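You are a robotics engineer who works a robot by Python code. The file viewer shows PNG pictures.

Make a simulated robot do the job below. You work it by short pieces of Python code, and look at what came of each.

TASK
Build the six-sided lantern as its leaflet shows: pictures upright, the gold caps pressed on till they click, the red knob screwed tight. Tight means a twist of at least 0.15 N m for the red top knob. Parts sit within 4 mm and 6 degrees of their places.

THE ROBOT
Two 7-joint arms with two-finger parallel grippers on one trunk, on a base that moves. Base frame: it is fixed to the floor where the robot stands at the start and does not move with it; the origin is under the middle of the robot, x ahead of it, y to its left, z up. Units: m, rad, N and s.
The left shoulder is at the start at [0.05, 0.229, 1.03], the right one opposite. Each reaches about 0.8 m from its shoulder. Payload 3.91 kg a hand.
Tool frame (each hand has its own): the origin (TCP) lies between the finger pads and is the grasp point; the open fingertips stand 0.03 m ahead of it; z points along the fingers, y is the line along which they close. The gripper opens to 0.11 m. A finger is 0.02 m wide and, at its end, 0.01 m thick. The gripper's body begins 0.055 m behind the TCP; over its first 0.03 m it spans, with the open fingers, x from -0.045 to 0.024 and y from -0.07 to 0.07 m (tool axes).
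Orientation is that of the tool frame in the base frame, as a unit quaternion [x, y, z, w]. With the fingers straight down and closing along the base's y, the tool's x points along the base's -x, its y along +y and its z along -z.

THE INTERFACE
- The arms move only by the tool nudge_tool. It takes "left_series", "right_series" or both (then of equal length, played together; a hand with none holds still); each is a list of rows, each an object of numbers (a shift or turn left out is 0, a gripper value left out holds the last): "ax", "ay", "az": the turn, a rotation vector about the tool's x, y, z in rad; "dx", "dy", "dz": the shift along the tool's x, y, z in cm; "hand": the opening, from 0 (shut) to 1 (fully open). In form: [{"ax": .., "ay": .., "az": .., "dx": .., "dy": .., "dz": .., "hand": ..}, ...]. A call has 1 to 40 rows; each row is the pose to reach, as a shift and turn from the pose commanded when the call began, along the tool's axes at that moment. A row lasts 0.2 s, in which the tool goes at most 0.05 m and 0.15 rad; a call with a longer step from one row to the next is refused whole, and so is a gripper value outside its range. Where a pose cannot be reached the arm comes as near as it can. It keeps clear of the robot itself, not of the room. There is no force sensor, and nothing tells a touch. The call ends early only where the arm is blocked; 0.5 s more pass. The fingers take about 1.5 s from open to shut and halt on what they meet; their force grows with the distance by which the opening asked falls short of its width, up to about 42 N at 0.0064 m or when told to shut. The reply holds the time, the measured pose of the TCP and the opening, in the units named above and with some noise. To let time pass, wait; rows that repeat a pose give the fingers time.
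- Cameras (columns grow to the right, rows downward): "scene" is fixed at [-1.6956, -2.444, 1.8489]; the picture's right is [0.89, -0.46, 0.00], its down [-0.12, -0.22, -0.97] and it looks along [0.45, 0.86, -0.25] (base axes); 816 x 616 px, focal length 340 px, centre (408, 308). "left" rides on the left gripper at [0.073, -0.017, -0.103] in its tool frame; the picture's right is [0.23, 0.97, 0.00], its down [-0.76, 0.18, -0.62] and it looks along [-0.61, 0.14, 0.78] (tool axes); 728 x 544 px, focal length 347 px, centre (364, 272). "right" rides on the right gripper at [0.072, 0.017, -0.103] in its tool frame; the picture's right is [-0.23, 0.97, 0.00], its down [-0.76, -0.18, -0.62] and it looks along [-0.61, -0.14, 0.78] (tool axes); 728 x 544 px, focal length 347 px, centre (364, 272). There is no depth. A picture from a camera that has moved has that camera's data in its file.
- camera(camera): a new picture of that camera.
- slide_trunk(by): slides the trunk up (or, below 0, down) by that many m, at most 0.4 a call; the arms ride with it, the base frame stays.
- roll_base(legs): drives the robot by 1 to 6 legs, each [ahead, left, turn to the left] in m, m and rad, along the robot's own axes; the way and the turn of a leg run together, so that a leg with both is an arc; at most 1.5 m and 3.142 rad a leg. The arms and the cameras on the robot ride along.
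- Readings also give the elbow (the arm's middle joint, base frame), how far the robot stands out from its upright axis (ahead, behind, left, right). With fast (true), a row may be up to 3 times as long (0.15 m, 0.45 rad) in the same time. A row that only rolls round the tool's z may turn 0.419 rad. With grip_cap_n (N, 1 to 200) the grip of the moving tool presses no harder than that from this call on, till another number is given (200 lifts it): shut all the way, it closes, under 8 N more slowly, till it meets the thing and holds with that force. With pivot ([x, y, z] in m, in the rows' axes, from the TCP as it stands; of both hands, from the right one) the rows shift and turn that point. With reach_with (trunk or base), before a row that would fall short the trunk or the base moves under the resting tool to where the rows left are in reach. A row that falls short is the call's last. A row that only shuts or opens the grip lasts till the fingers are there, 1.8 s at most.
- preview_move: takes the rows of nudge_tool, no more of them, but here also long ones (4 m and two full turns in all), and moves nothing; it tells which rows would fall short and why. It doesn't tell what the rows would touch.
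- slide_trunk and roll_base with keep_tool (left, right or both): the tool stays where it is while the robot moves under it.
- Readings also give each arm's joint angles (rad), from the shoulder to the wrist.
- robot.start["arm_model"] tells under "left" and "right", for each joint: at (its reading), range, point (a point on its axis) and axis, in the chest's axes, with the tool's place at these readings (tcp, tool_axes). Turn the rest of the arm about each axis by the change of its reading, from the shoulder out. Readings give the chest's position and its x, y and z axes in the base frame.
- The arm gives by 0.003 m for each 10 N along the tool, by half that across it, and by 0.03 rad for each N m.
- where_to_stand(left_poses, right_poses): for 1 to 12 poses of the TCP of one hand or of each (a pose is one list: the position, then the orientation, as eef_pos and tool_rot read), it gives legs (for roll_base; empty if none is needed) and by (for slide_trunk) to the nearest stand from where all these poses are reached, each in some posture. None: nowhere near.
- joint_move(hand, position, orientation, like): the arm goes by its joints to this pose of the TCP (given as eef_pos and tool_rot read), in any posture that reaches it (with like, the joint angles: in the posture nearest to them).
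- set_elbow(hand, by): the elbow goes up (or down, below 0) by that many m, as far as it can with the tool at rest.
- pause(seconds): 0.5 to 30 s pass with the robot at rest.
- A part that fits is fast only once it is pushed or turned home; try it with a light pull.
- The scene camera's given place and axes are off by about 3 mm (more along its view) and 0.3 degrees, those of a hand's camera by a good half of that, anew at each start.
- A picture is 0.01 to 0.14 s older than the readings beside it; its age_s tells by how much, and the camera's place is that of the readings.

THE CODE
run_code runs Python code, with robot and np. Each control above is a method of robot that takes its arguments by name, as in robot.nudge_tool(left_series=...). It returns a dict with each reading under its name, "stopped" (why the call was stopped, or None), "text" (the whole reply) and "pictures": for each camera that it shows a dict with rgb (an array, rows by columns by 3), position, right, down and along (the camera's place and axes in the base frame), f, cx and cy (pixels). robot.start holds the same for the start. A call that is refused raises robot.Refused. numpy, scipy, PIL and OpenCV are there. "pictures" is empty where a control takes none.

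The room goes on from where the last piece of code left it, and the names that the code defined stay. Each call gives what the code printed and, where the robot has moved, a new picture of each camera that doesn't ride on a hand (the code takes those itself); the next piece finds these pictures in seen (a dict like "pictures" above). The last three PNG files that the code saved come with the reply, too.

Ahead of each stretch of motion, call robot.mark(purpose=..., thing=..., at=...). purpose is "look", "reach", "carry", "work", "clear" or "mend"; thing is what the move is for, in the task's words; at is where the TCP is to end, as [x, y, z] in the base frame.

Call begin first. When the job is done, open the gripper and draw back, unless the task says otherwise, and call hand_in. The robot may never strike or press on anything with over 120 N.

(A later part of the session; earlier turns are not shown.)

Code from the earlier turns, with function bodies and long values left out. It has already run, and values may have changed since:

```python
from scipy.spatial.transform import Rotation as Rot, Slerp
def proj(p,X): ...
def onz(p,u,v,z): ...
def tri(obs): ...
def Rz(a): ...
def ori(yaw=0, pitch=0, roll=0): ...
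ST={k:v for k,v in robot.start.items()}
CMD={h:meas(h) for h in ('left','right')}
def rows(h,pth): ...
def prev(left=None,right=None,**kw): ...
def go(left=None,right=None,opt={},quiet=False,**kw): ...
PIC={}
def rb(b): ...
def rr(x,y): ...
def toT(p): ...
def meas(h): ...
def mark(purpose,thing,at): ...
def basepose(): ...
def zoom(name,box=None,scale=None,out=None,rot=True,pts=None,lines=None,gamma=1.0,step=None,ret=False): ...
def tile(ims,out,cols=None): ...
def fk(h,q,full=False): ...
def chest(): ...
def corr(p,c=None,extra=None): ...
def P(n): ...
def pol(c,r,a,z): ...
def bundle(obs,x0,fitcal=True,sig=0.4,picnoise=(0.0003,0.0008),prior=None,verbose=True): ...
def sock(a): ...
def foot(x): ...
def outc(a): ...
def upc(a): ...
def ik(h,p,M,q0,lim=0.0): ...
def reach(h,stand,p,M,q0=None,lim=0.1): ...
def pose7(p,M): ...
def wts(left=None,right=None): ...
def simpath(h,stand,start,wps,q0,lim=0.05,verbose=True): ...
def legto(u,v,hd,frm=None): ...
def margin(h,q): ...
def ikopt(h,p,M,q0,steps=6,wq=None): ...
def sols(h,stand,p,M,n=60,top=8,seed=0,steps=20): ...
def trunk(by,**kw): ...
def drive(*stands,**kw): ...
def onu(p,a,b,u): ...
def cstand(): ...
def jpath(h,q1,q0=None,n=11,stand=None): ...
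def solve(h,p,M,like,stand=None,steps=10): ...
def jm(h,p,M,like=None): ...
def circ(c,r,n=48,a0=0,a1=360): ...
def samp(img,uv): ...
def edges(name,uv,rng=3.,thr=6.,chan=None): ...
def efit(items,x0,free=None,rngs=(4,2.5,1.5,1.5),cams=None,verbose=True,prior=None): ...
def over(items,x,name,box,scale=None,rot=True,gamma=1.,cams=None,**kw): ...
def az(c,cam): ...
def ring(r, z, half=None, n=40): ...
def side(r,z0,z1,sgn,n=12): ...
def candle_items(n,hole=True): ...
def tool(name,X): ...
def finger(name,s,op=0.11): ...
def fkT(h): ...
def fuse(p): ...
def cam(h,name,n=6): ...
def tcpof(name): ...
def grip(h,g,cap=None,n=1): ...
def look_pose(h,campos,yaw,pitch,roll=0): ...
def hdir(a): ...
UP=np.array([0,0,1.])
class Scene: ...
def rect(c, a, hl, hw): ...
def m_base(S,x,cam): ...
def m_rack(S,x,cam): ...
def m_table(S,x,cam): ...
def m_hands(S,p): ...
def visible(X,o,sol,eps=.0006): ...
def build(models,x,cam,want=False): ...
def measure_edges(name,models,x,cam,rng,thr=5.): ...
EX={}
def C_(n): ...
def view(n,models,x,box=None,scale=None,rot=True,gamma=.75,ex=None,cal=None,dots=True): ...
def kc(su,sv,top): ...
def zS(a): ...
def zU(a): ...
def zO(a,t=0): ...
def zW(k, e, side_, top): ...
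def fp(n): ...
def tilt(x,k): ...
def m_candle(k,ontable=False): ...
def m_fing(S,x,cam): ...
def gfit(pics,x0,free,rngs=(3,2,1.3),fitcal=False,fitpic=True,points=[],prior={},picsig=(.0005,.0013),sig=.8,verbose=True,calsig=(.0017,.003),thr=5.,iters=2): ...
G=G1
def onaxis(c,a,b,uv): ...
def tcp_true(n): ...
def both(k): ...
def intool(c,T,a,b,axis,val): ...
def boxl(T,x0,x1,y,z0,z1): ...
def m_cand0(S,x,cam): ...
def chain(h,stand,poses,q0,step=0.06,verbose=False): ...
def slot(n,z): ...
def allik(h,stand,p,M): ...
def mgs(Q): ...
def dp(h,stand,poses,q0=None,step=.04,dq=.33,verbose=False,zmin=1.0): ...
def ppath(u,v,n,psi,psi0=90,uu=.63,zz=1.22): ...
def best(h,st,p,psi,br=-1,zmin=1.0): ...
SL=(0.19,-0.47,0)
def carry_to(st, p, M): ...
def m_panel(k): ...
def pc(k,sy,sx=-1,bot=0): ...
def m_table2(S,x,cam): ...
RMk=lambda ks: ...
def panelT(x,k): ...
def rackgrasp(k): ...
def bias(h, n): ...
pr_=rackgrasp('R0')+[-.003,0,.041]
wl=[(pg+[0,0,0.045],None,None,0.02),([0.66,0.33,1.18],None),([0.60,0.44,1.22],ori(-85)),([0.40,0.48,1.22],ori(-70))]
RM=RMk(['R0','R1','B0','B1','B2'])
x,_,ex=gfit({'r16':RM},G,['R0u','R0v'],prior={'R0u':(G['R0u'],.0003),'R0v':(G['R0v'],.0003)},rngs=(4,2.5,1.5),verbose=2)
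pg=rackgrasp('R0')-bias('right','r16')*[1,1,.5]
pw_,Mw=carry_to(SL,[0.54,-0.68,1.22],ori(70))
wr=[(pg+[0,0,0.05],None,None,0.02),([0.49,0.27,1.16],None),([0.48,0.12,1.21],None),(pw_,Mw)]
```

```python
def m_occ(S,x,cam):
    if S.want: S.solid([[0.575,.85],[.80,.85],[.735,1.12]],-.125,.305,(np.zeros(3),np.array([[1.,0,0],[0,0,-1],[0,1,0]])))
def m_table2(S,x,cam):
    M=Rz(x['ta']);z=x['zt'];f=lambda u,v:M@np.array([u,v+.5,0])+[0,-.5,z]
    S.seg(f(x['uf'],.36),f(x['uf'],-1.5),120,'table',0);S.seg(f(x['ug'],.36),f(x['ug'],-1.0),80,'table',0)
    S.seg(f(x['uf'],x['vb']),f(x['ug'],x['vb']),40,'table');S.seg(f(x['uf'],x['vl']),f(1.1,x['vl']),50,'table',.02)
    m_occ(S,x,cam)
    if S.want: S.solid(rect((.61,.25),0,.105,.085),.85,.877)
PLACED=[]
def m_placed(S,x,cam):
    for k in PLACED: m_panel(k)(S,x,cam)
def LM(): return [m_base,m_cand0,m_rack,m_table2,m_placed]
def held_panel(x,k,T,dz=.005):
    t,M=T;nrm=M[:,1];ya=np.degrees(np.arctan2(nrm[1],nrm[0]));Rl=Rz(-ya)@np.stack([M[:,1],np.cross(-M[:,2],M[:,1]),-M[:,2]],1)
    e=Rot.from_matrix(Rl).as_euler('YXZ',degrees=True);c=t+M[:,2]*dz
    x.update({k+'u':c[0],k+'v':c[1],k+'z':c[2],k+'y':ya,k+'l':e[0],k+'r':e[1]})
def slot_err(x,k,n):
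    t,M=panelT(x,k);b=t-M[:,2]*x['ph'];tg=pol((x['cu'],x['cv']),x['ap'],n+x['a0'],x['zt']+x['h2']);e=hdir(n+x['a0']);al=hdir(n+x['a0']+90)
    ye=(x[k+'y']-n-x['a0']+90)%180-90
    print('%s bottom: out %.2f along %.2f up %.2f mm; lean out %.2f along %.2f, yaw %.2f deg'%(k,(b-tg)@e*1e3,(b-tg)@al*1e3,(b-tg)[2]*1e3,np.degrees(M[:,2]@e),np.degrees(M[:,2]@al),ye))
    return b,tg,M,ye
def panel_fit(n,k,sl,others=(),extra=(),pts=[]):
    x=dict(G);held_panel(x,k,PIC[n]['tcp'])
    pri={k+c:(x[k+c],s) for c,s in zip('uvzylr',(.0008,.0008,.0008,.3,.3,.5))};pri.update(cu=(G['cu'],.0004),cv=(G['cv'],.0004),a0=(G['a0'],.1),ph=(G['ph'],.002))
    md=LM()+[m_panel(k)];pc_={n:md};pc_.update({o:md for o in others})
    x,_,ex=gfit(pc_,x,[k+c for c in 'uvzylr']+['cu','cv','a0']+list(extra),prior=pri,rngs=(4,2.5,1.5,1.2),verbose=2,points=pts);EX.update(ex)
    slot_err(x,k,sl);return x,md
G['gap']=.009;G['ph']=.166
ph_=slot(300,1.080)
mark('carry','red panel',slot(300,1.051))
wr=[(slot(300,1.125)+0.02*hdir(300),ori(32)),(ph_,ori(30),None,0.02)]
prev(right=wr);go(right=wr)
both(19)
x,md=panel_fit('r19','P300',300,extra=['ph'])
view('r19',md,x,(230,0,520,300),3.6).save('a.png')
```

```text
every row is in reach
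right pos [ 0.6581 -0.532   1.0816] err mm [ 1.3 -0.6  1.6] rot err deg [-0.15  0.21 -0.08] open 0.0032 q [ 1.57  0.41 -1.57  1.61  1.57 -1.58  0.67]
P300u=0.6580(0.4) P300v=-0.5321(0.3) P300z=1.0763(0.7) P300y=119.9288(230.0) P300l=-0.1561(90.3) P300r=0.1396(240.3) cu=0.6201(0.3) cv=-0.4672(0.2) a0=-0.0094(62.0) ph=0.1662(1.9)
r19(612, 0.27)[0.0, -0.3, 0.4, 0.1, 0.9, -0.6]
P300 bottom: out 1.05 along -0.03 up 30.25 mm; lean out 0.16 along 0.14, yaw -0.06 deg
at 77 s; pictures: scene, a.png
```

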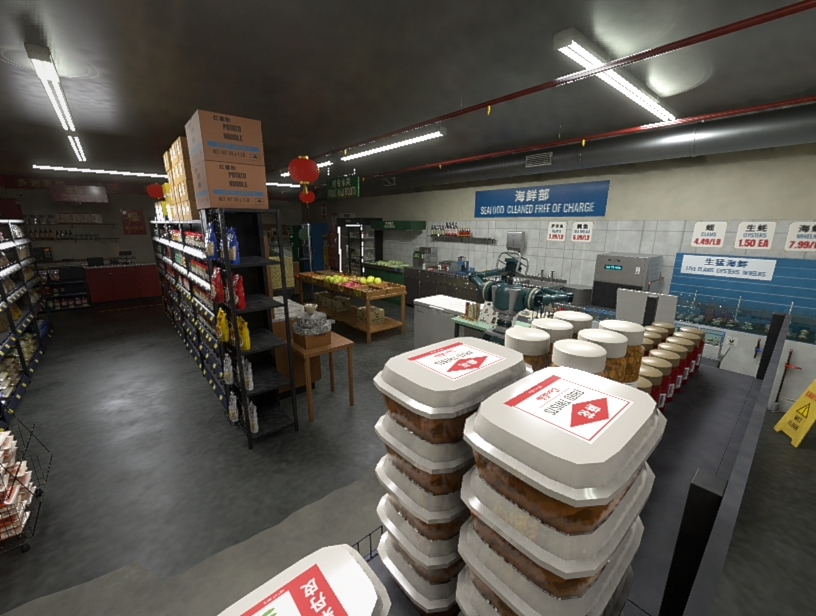

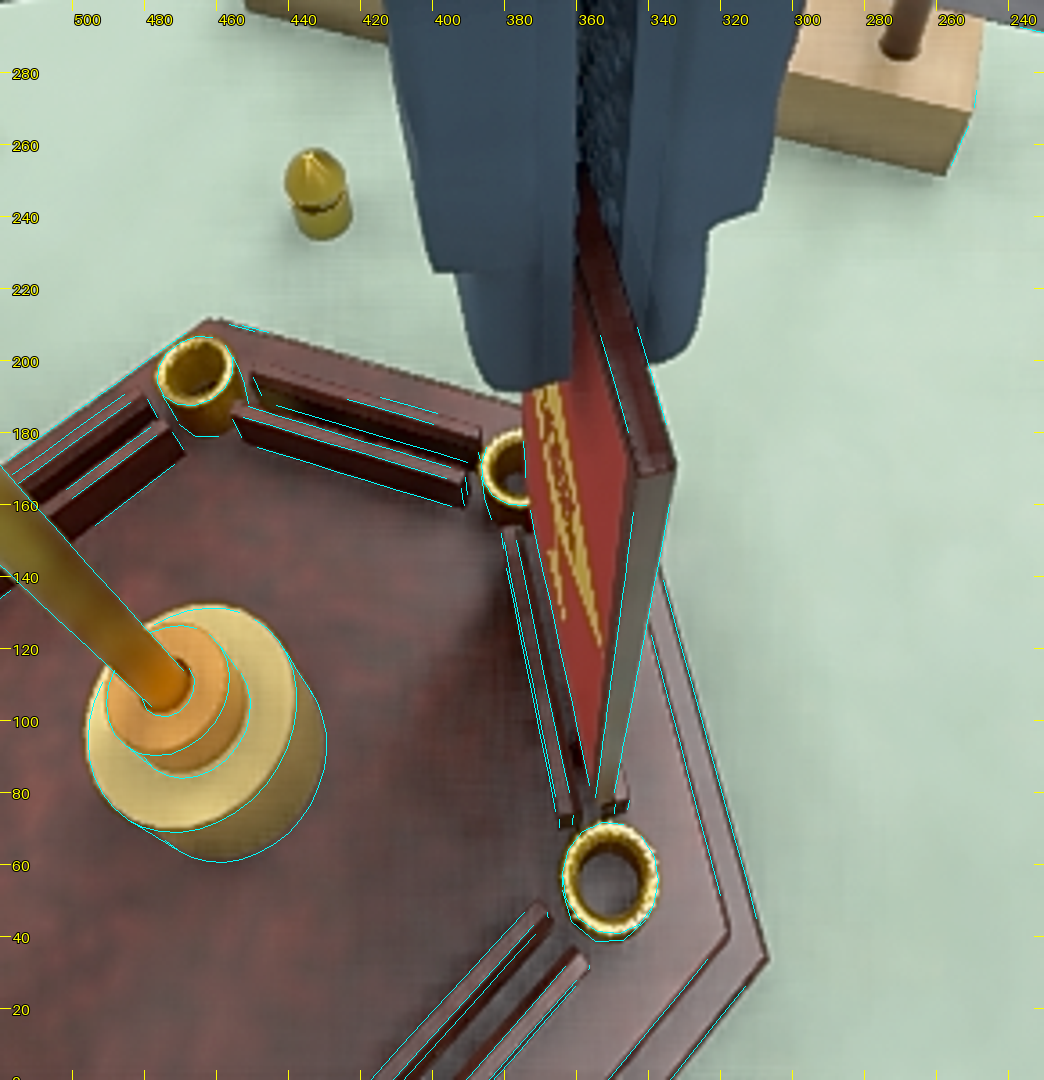

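```python
def panel_down(h,x,k,sl,extra=.0006):
    b,tg,M,ye=slot_err(x,k,sl);p0,M0=CMD[h];d=tg-b
    D=Rz(-ye*.7)@Rot.align_vectors([UP],[M[:,2]])[0].as_matrix();D=Rot.from_rotvec(Rot.from_matrix(D).as_rotvec()*.7).as_matrix()
    p1=b+D@(p0-b)+d*[1,1,0];M1=D@M0
    mark('carry','%s panel'%('red' if sl in(60,180,300) else 'bamboo'),p1+[0,0,d[2]])
    go(**{h:[(p1+[0,0,-.004],M1,None,0.003),(p1+[0,0,d[2]-extra],M1,None,0.006)]},ease=False)
panel_down('right',x,'P300',300)
cam('right','r20')
x,md=panel_fit('r20','P300',300)
tile([view('r20',md,x,(300,0,440,260),3.6),zoom('r20',(330,40,390,120),10,ret=True,gamma=.6),zoom('r19',(330,40,390,120),10,ret=True,gamma=.6)],'a')
print(np.abs(PIC['r20']['rgb'][160:200,330:350].astype(float)-PIC['r19']['rgb'][160:200,330:350]).mean())
```

```text
P300 bottom: out 1.05 along -0.03 up 30.25 mm; lean out 0.16 along 0.14, yaw -0.06 deg
right pos [ 0.657  -0.5304  1.0506] err mm [ 1.1 -0.1  1.5] rot err deg [ 0.08 -0.09  0.04] open 0.0032 q [ 1.52  0.41 -1.59  1.62  1.52 -1.53  0.68]
P300u=0.6568(0.4) P300v=-0.5308(0.3) P300z=1.0453(0.7) P300y=119.9938(241.2) P300l=0.1233(90.1) P300r=-0.5119(248.6) cu=0.6202(0.3) cv=-0.4671(0.2) a0=0.0040(61.2)
r20(565, 0.29)[-0.0, -0.6, 0.3, 0.1, 0.7, -0.6]
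P300 bottom: out 0.12 along 1.28 up -0.51 mm; lean out -0.12 along -0.51, yaw -0.01 deg
4.0325
at 79 s; pictures: scene, a.png
```

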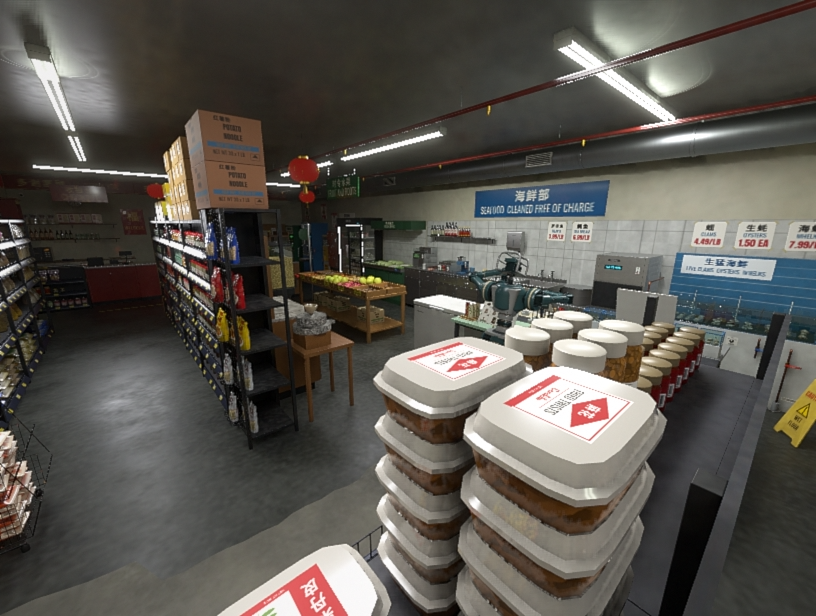

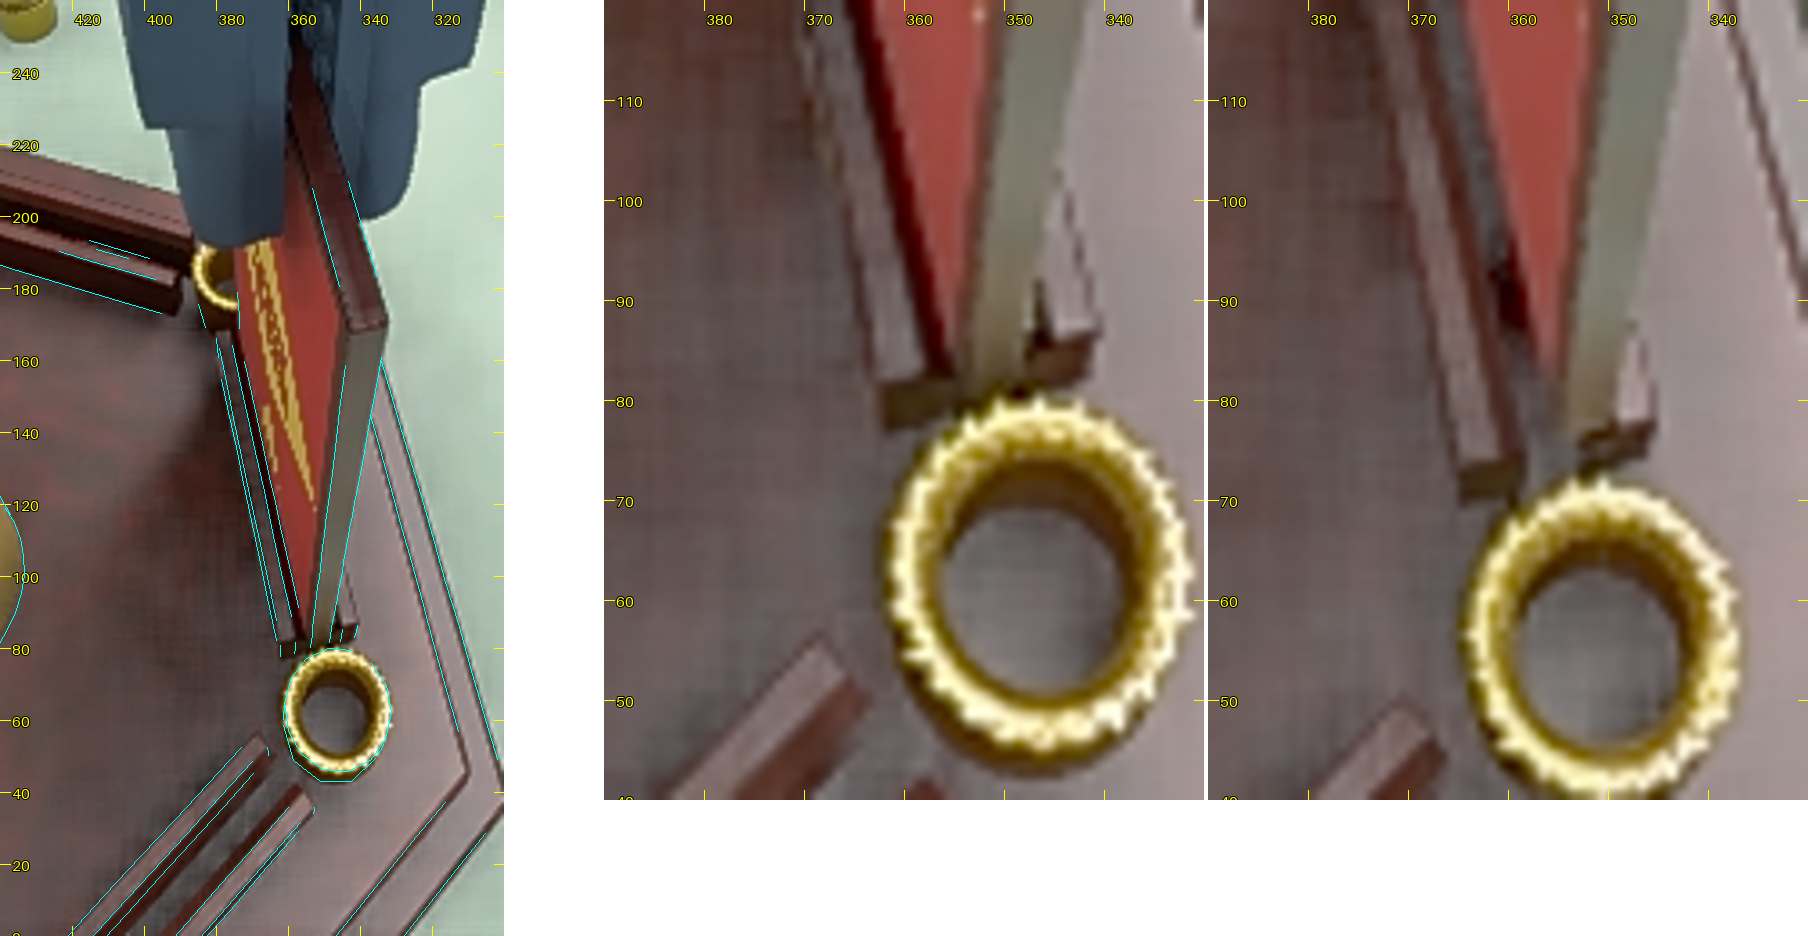

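```python
def m_panel(k):
    def f(S,x,cam): S.prism(rect((0,0),0,x['pw']/2,x['pt']/2),-x['ph'],0,[12,4,12,4],'panel',vert=24,T=panelT(x,k))
    return f
def set_placed(k,n):
    c=slot(n,G['zt']+G['h2']+G['ph']);G.update({k+'u':c[0],k+'v':c[1],k+'z':c[2],k+'y':n+G['a0'],k+'l':0.,k+'r':0.})
    if k not in PLACED: PLACED.append(k)
G.update(cu=.6201,cv=-.4673,a0=0.0)
set_placed('P300',300)
TRV={'right':(np.array([0.54,-0.68,1.20]),ori(60,12)),'left':(np.array([0.53,-0.25,1.20]),ori(-60,12))}
mark('clear','red panel',TRV['right'][0])
grip('right',0.25)
p0=CMD['right'][0]
wr=[(p0+[0,0,0.045],None,None,0.025),(p0+[-0.02,-0.05,0.11],ori(38,3)),TRV['right']]
wl=[([0.60,-0.32,1.20],ori(-50)),(slot(60,1.125)+0.01*hdir(60),ori(-30)),(slot(60,1.080),ori(-30),None,0.02)]
prev(left=wl,right=wr)
go(right=wr)
mark('carry','red panel',slot(60,1.051))
go(left=wl)
both(21)
view('r21',LM(),G,(250,100,600,340),3.5).save('b.png')
x,md=panel_fit('l21','P60',60,extra=['ph'])
view('l21',md,x,(230,0,520,300),3.2).save('a.png')
```

```text
right opening 0.0274 t 79.4
every row is in reach
right pos [ 0.5414 -0.6809  1.201 ] err mm [ 1.4 -0.9  1. ] rot err deg [ 0.09  0.04 -0.01] open 0.0274 q [ 1.73  1.12 -1.29  2.21  1.87 -1.65  0.09]
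left pos [ 0.6549 -0.4041  1.0802] err mm [-2.  -0.6  0.2] rot err deg [-0.11  0.04 -0.14] open 0.0032 q [ 1.89  0.37 -1.99  1.63  1.87 -1.26  0.64]
P60u=0.6556(0.4) P60v=-0.4038(0.3) P60z=1.0754(0.7) P60y=59.8475(227.6) P60l=0.2696(90.5) P60r=0.6454(153.9) cu=0.6200(0.2) cv=-0.4674(0.2) a0=-0.0781(66.5) ph=0.1667(1.9)
l21(607, 0.31)[0.5, -0.0, 0.2, 0.1, 1.2, 0.1]
P60 bottom: out -1.54 along 2.93 up 28.92 mm; lean out 0.27 along -0.65, yaw -0.07 deg
at 85 s; pictures: scene, b.png, a.png
```

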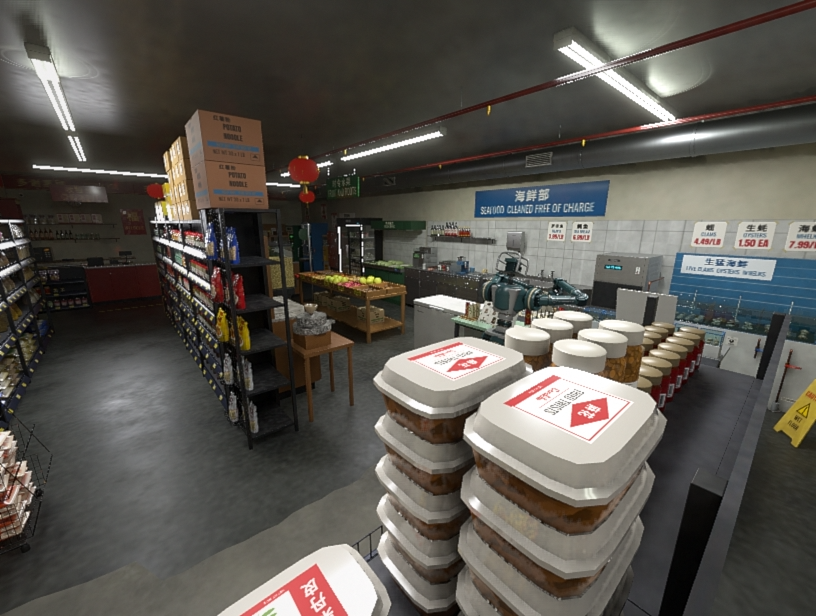

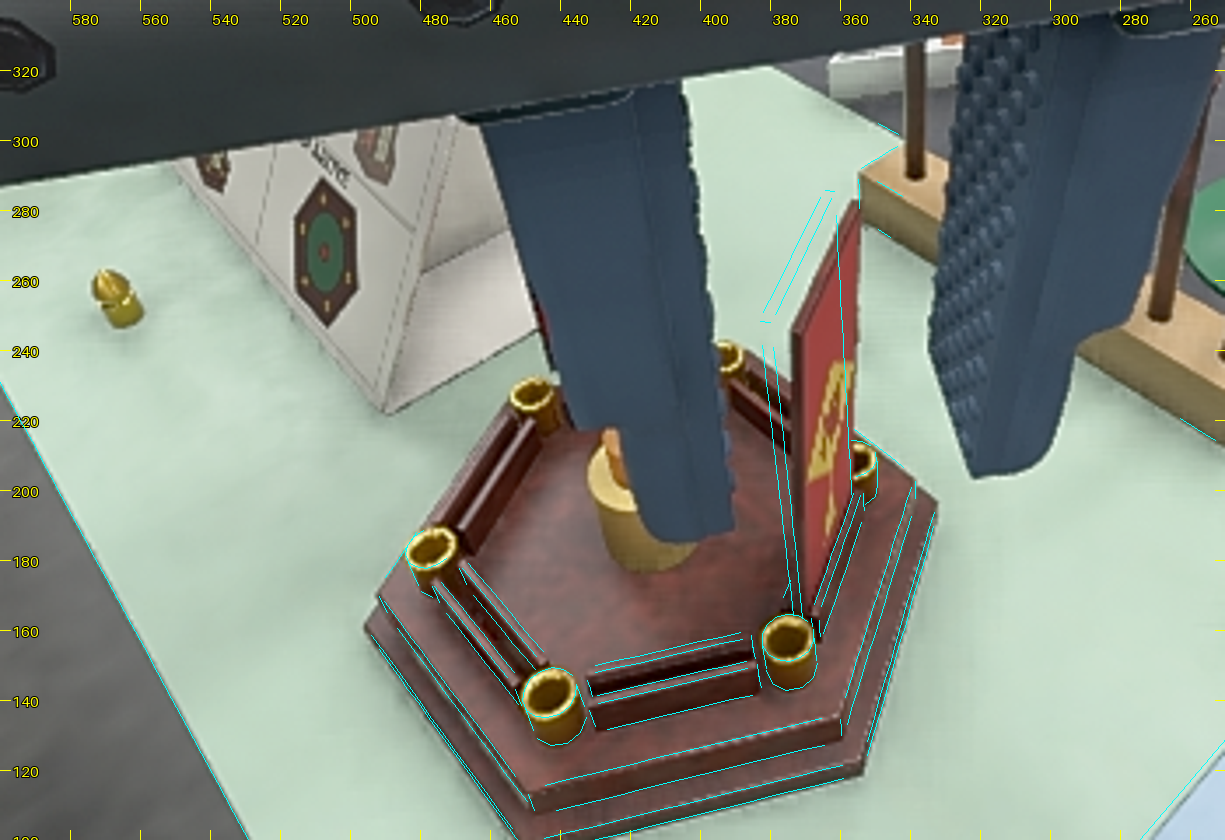

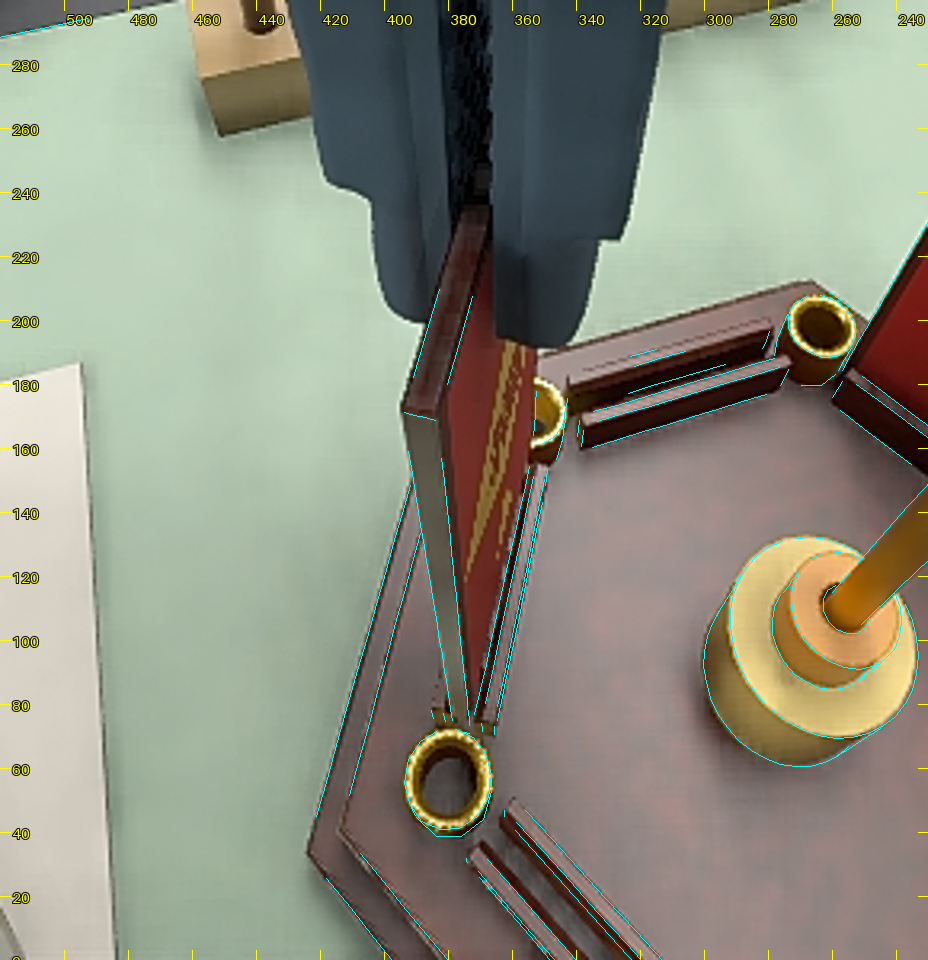

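```python
def nb(x,k,n):
    t,M=panelT(x,k);c=[t+M@np.array([sx*x['pt']/2,sy*x['pw']/2,-x['ph']]) for sx in(1,-1) for sy in(1,-1)];return c
print(proj(C_('l21'),np.array(nb(x,'P60','l21'))))
tile([zoom(n,(360,60,395,100),14,ret=True,gamma=.55,step=5) for n in('l16','l18','l21')],'a')
tile([zoom(n,(338,60,373,100),14,ret=True,gamma=.55,step=5) for n in('r18','r19')],'b')
```

```text
[[378.0072  71.9779]
 [357.9308 159.9453]
 [372.9166  70.6092]
 [353.522  158.935 ]]
at 85 s; pictures: a.png, b.png
```

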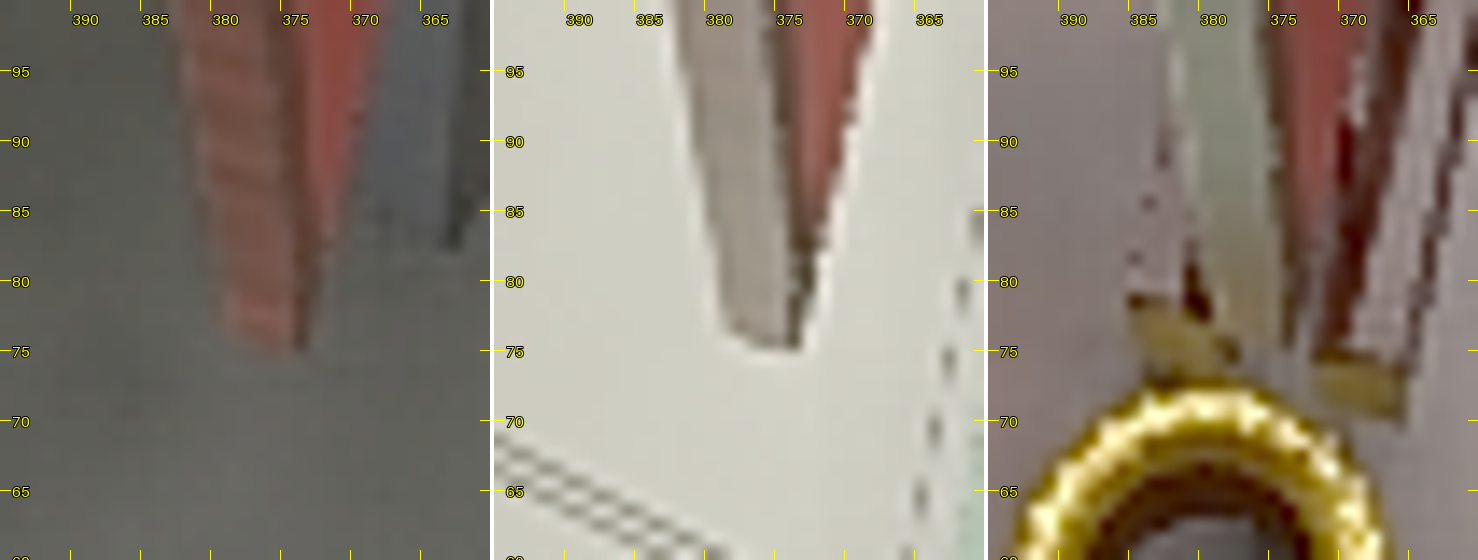

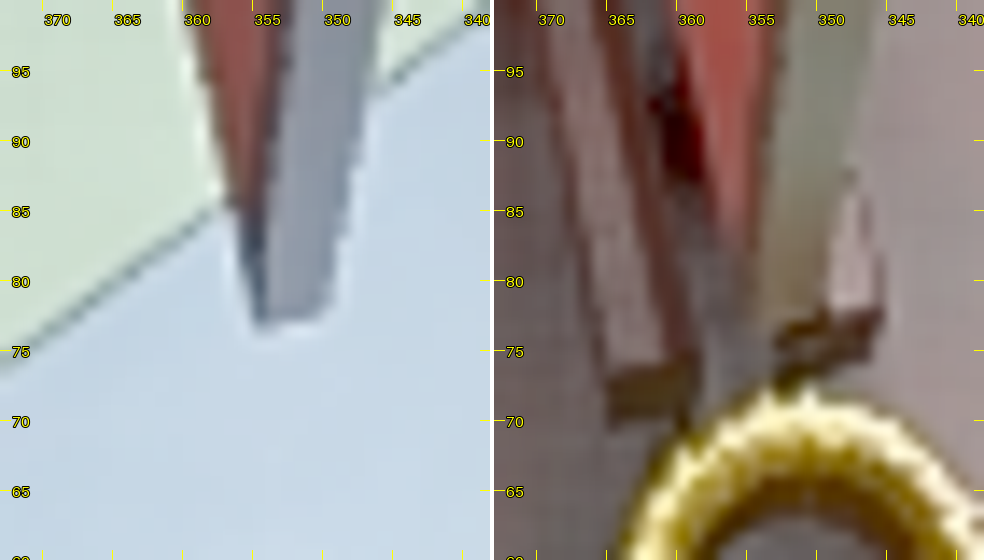

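```python
def setT(x,k,T):
    t,M=T;ya=np.degrees(np.arctan2(M[1,0],M[0,0]));e=Rot.from_matrix(Rz(-ya)@M).as_euler('YXZ',degrees=True)
    x.update({k+'u':t[0],k+'v':t[1],k+'z':t[2],k+'y':ya,k+'l':e[0],k+'r':e[1]})
def fixedpic(n):
    p=dict(PIC[n]);p['fixed']=True;p['hands']=[(p['tcp'],p['open'])];PIC['f'+n]=p;return 'f'+n
def panel_inhand(n,show='c'):
    f=fixedpic(n);x=dict(G);T=PIC[n]['tcp'];held_panel(x,'H',T)
    pri={'H'+c:(x['H'+c],s) for c,s in zip('uvzylr',(.001,.001,.001,.3,.3,.5))}
    x,_,_=gfit({f:[m_panel('H')]},x,['H'+c for c in 'uvzylr'],prior=pri,rngs=(3,2,1.2),verbose=0,sig=.6)
    t,M=panelT(x,'H');ih=(T[1].T@(t-T[0]),T[1].T@M)
    print('in hand: top',np.round(ih[0]*1e3,2),'bottom',np.round((ih[0]-ih[1][:,2]*G['ph'])*1e3,2))
    im=view(f,[m_panel('H')],x,(335,60,405,200),6)
    return ih,im
def panel_hover(n,ih,k,sl):
    x=dict(G);t,M=PIC[n]['tcp'];setT(x,k,(t+M@ih[0],M@ih[1]))
    S=Scene();S.want=True;t_,M_=panelT(x,k);S.solid(rect((0,0),0,G['pw']/2+.002,.004),-G['ph']-.002,0,(t_,M_));PIC[n]['occ']=S.sol
    x,_,ex=gfit({n:LM()},x,['cu','cv','a0'],prior=dict(cu=(G['cu'],.0004),cv=(G['cv'],.0004),a0=(G['a0'],.1)),rngs=(4,2.5,1.5,1.2),verbose=2);EX.update(ex);PIC[n]['occ']=[]
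    t,M=tcp_true(n);setT(x,k,(t+M@ih[0],M@ih[1]));slot_err(x,k,sl)
    return x,LM()+[m_panel(k)]
ihR,a=panel_inhand('r18');ihL,b=panel_inhand('l18')
panel_hover('r20',ihR,'Q',300) if False else None
x,md=panel_hover('l21',ihL,'P60',60)
tile([a,b,view('l21',md,x,(335,30,405,170),6)],'a')
```

```text
in hand: top [ 0.07 -0.17  4.83] bottom [ -0.42   0.08 170.83]
in hand: top [-0.46  0.19  4.46] bottom [ -0.29   0.01 170.46]
cu=0.6200(0.2) cv=-0.4673(0.2) a0=-0.0794(66.9)
l21(518, 0.31)[0.5, 0.0, 0.2, 0.2, 1.3, -0.0]
P60 bottom: out -0.82 along 0.72 up 29.80 mm; lean out 0.16 along -0.06, yaw -0.05 deg
at 85 s; pictures: a.png
```

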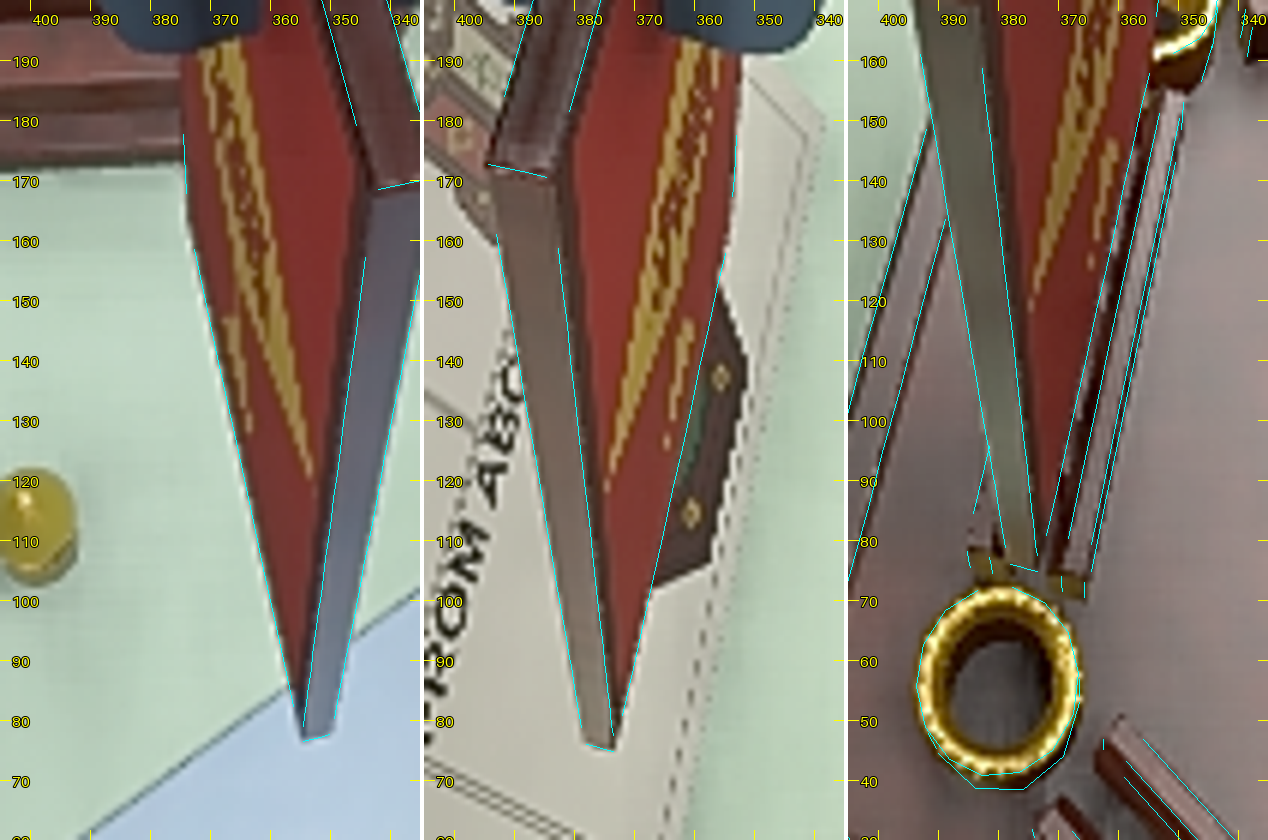

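```python
panel_down('left',x,'P60',60)
cam('left','l22')
x,md=panel_hover('l22',ihL,'P60',60)
view('l22',md,x,(320,30,420,200),5).save('a.png')
```

```text
P60 bottom: out -0.82 along 0.72 up 29.80 mm; lean out 0.16 along -0.06, yaw -0.05 deg
left pos [ 0.6571 -0.4024  1.051 ] err mm [-0.6  1.   1.4] rot err deg [-0.18  0.14 -0.16] open 0.0032 q [ 1.83  0.36 -2.01  1.62  1.82 -1.22  0.65]
cu=0.6201(0.2) cv=-0.4673(0.2) a0=-0.0820(66.2)
l22(489, 0.33)[-0.3, -0.4, 0.1, 0.1, -0.1, -0.2]
P60 bottom: out -0.02 along -0.27 up 0.06 mm; lean out 0.20 along -0.07, yaw -0.08 deg
at 86 s; pictures: scene, a.png
```

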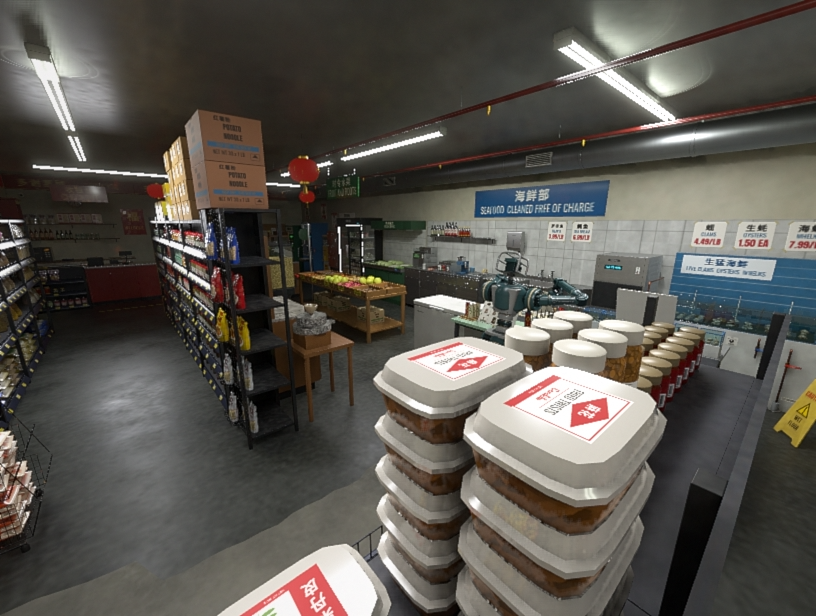

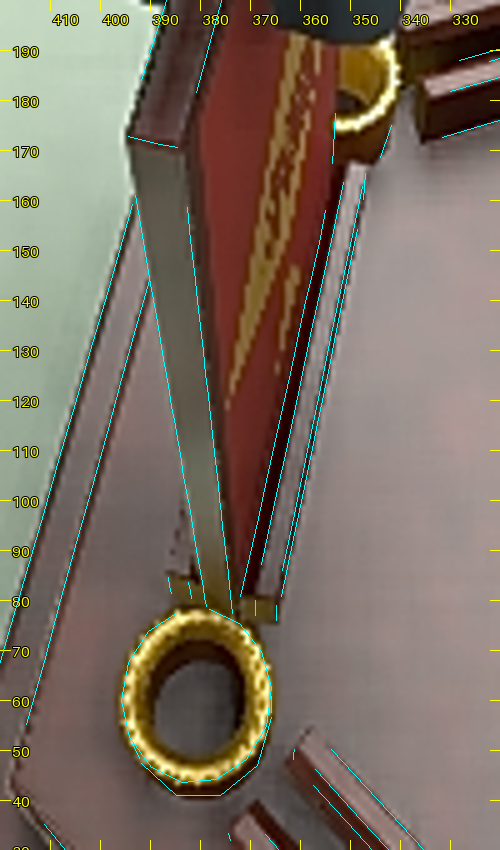

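```python
set_placed('P60',60)
mark('clear','red panel',TRV['left'][0])
grip('left',0.27)
p0=CMD['left'][0]
TRV['left']=(np.array([0.53,-0.24,1.20]),ori(-70,0))
go(left=[(p0+[0,0,0.045],None,None,0.025),(p0+[-0.03,0.03,0.12],ori(-38)),TRV['left']])
both(23)
SR=(0.14,0.04,20)
mark('reach','bamboo panel',rackgrasp('B2'))
drive(SR)
pr_=rackgrasp('B2')+[-.003,0,.041]
wr=[([0.62,0.14,1.17],ori(88)),(pr_+[0,0,.02],ori(90),0.27),(pr_,None,None,.02)]
prev(right=wr);print(CMD['right'][0],CMD['left'][0])
view('l23',LM(),G,(150,0,600,350),2.4).save('a.png')
```

```text
left opening 0.0294 t 87.0
left pos [ 0.5296 -0.2401  1.2008] err mm [-0.4 -0.1  0.8] rot err deg [-0.31 -0.18  0.03] open 0.0294 q [ 2.19  1.06 -1.83  2.2   1.98 -1.63 -0.1 ]
base None [ 0.1382  0.0342 20.117 ] stands out [0.409, 0.295, 0.554, 0.564]
every row is in reach
[ 0.5426 -0.0414  1.202 ] [0.3779 0.3675 1.2008]
at 95 s; pictures: scene, a.png
```

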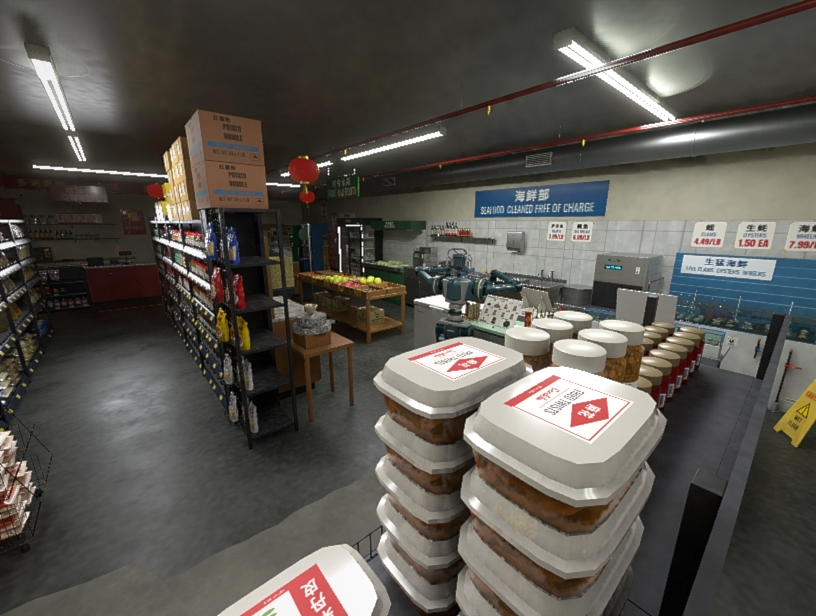

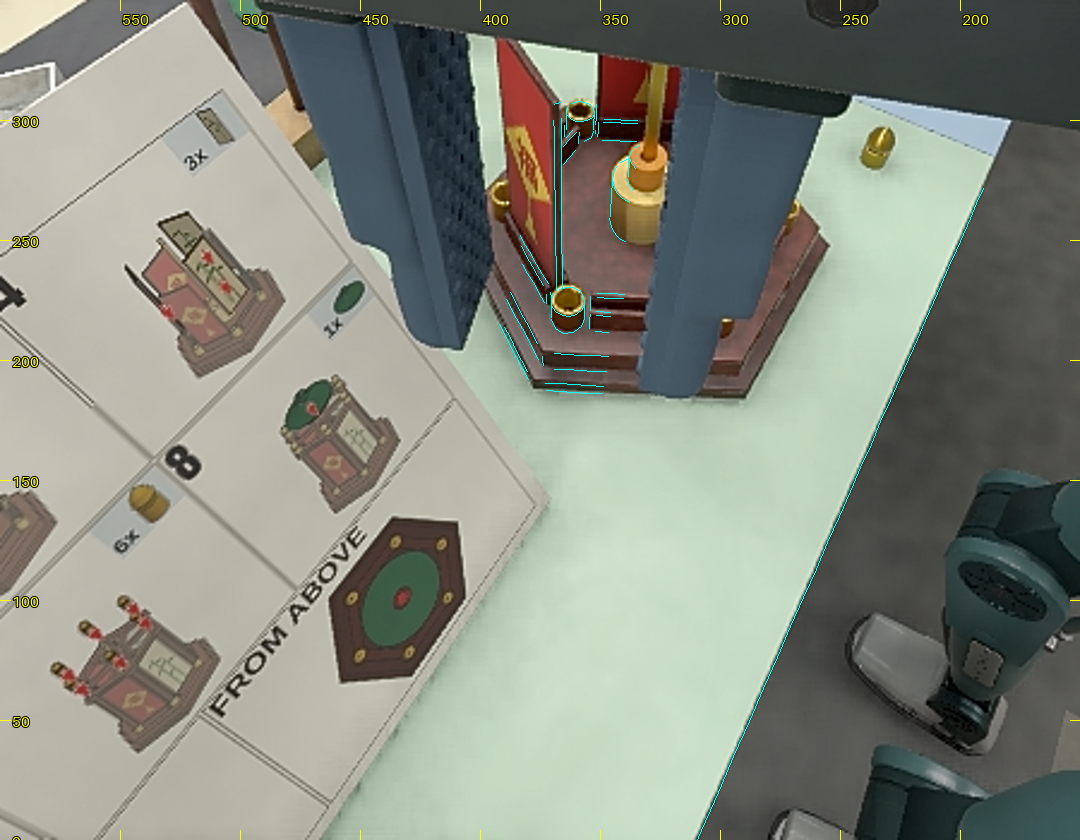

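```python
INRACK=['R1','B0','B1','B2']
def rack_pick(h,k,n):
    RM=RMk(INRACK);cam(h,n)
    x,_,ex=gfit({n:RM},G,[k+'u',k+'v'],prior={k+'u':(G[k+'u'],.0003),k+'v':(G[k+'v'],.0003)},rngs=(4,2.5,1.5),verbose=2);EX.update(ex)
    b=bias(h,n);print('bias',b*1000);view(n,RM,x,(200,0,550,330),2).save('c.png')
    assert np.abs(b).max()<.004 and abs(x[k+'u']-G[k+'u'])<.001 and abs(x[k+'v']-G[k+'v'])<.001
    pg=rackgrasp(k)-b*[1,1,.5]
    go(**{h:[(pg,None,None,0.015)]});grip(h,0,cap=25);INRACK.remove(k)
    assert .002<ST[h+'_opening']<.005
    return pg
go(right=wr)
pg=rack_pick('right','B2','r24')
pw_,Mw=carry_to(SL,[0.54,-0.68,1.22],ori(70))
mark('carry','bamboo panel',pw_)
wr=[(pg+[0,0,0.05],None,None,0.02),(pg+[0,0,0.195],None),([0.56,0.14,1.23],None),(pw_,Mw)]
prev(right=wr);go(right=wr)
mark('reach','red panel',rackgrasp('R1'))
pl_=rackgrasp('R1')+[-.003,0,.041]
wl=[([0.57,0.30,1.15],ori(-85)),(pl_+[0,0,.02],ori(-90),0.27),(pl_,None,None,.02)]
prev(left=wl)
```

```text
right pos [0.6715 0.1948 1.067 ] err mm [-1.3 -0.4 -1. ] rot err deg [-0.02 -0.16  0.4 ] open 0.029 q [ 1.54  0.17 -1.56  1.09  1.54 -1.56 -0.3 ]
B2u=0.6709(0.1) B2v=0.1954(0.2)
r24(278, 0.26)[-0.2, 0.6, 0.3, -1.0, -0.8, -0.1]
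bias [-0.8881 -0.1432 -0.7578]
right pos [0.6763 0.1954 1.0267] err mm [-0.4  0.  -0.7] rot err deg [-0.02 -0.16  0.4 ] open 0.029 q [ 1.47  0.15 -1.58  1.05  1.49 -1.5  -0.33]
right opening 0.0033 t 100.0
every row is in reach
right pos [ 0.5382 -0.0422  1.2207] err mm [-0.8  0.4  0.7] rot err deg [-0.02 -0.16  0.28] open 0.0031 q [ 1.84  0.97 -1.38  2.13  1.93 -1.84 -0.01]
every row is in reach
at 103 s; pictures: scene, c.png
```

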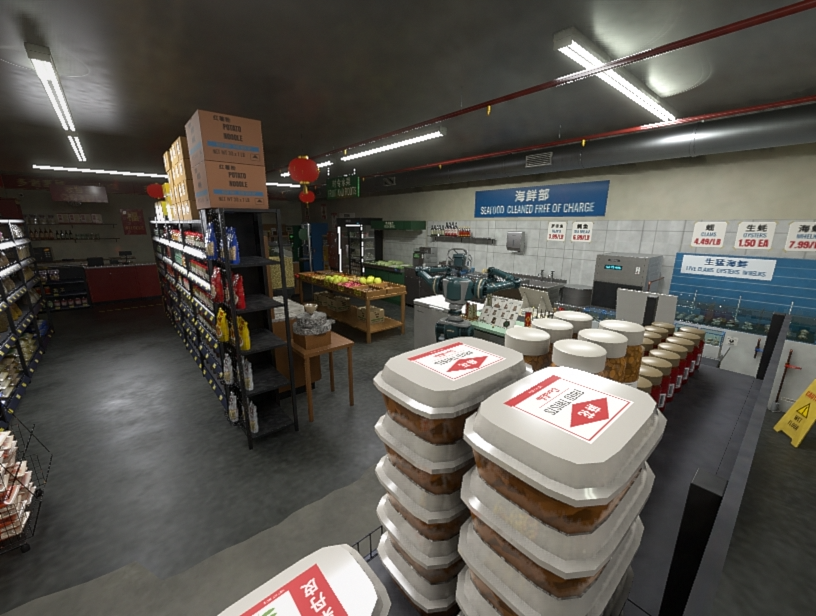

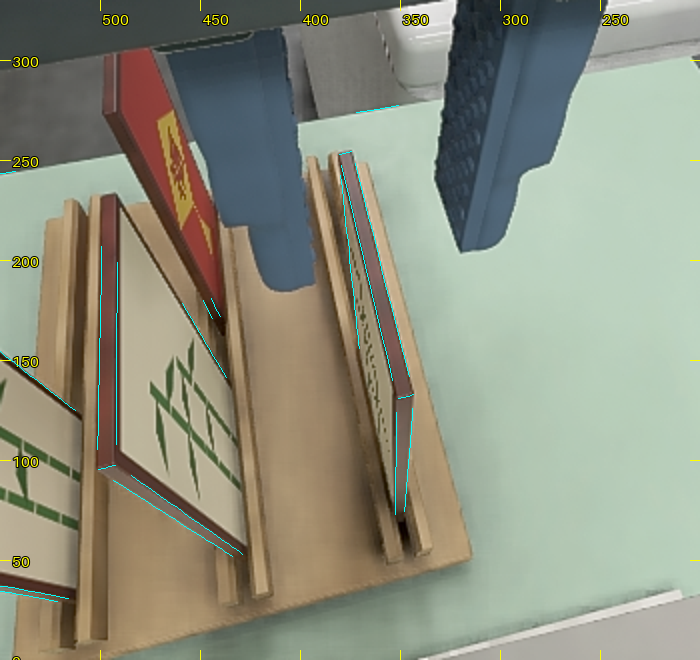

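```python
go(left=wl)
pg=rack_pick('left','R1','l25')
pw_,Mw=carry_to(SL,[0.53,-0.29,1.21],ori(-90));print(pw_)
mark('carry','red panel',slot(180,1.051))
wl=[(pg+[0,0,0.05],None,None,0.02),([0.55,0.30,1.16],ori(-85)),(pw_,Mw)]
prev(left=wl);go(left=wl)
drive(SL)
both(26)
ihR,a=panel_inhand('r26');ihL,b=panel_inhand('l26')
wl=[(slot(180,1.15)+[-0.015,0.02,0],ori(-90)),(slot(180,1.115),ori(-90)),(slot(180,1.080),ori(-90),None,0.02)]
prev(left=wl);go(left=wl)
cam('left','l27')
x,md=panel_hover('l27',ihL,'P180',180)
tile([a,b,view('l27',md,x,(335,30,405,170),6)],'a');view('l27',md,x,(200,0,650,320),2).save('b.png')
```

```text
left pos [0.6131 0.2845 1.067 ] err mm [ 0.  -0.9 -1. ] rot err deg [ 0.27  0.21 -0.09] open 0.0294 q [ 1.74  0.3  -1.87  1.31  1.79 -1.38 -0.96]
R1u=0.6112(0.1) R1v=0.2852(0.2)
l25(182, 0.32)[0.1, -0.6, -0.7, 0.5, -0.1, 1.1]
bias [ 0.4319  0.4064 -0.6789]
left pos [0.6154 0.2852 1.0266] err mm [-0.2  0.2 -0.7] rot err deg [ 0.11  0.23 -0.09] open 0.0294 q [ 1.66  0.28 -1.88  1.28  1.74 -1.32 -0.96]
left opening 0.003 t 108.1
[0.3955 0.3203 1.21  ]
every row is in reach
left pos [0.3951 0.3199 1.2097] err mm [-0.4 -0.3 -0.3] rot err deg [ 0.08  0.09 -0.09] open 0.003 q [ 2.14  0.9  -1.74  2.17  2.02 -1.61 -0.32]
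base None [ 0.1889 -0.4643  0.2353] stands out [0.41, 0.295, 0.521, 0.537]
in hand: top [-0.1   0.13  4.83] bottom [ -0.49   0.1  170.83]
in hand: top [-0.28  0.24  4.62] bottom [ -0.92   0.07 170.62]
every row is in reach
left pos [ 0.5468 -0.4683  1.0808] err mm [ 0.3 -1.   0.8] rot err deg [0.02 0.16 0.07] open 0.003 q [ 1.88  0.25 -1.87  1.91  1.79 -1.27  0.01]
cu=0.6199(0.1) cv=-0.4673(0.1) a0=-0.0134(62.2)
l27(693, 0.31)[0.3, -0.6, -0.3, 0.3, -0.2, -0.4]
P180 bottom: out -0.25 along 0.85 up 30.02 mm; lean out -0.25 along -0.14, yaw 0.11 deg
at 118 s; pictures: scene, c.png, a.png, b.png
```

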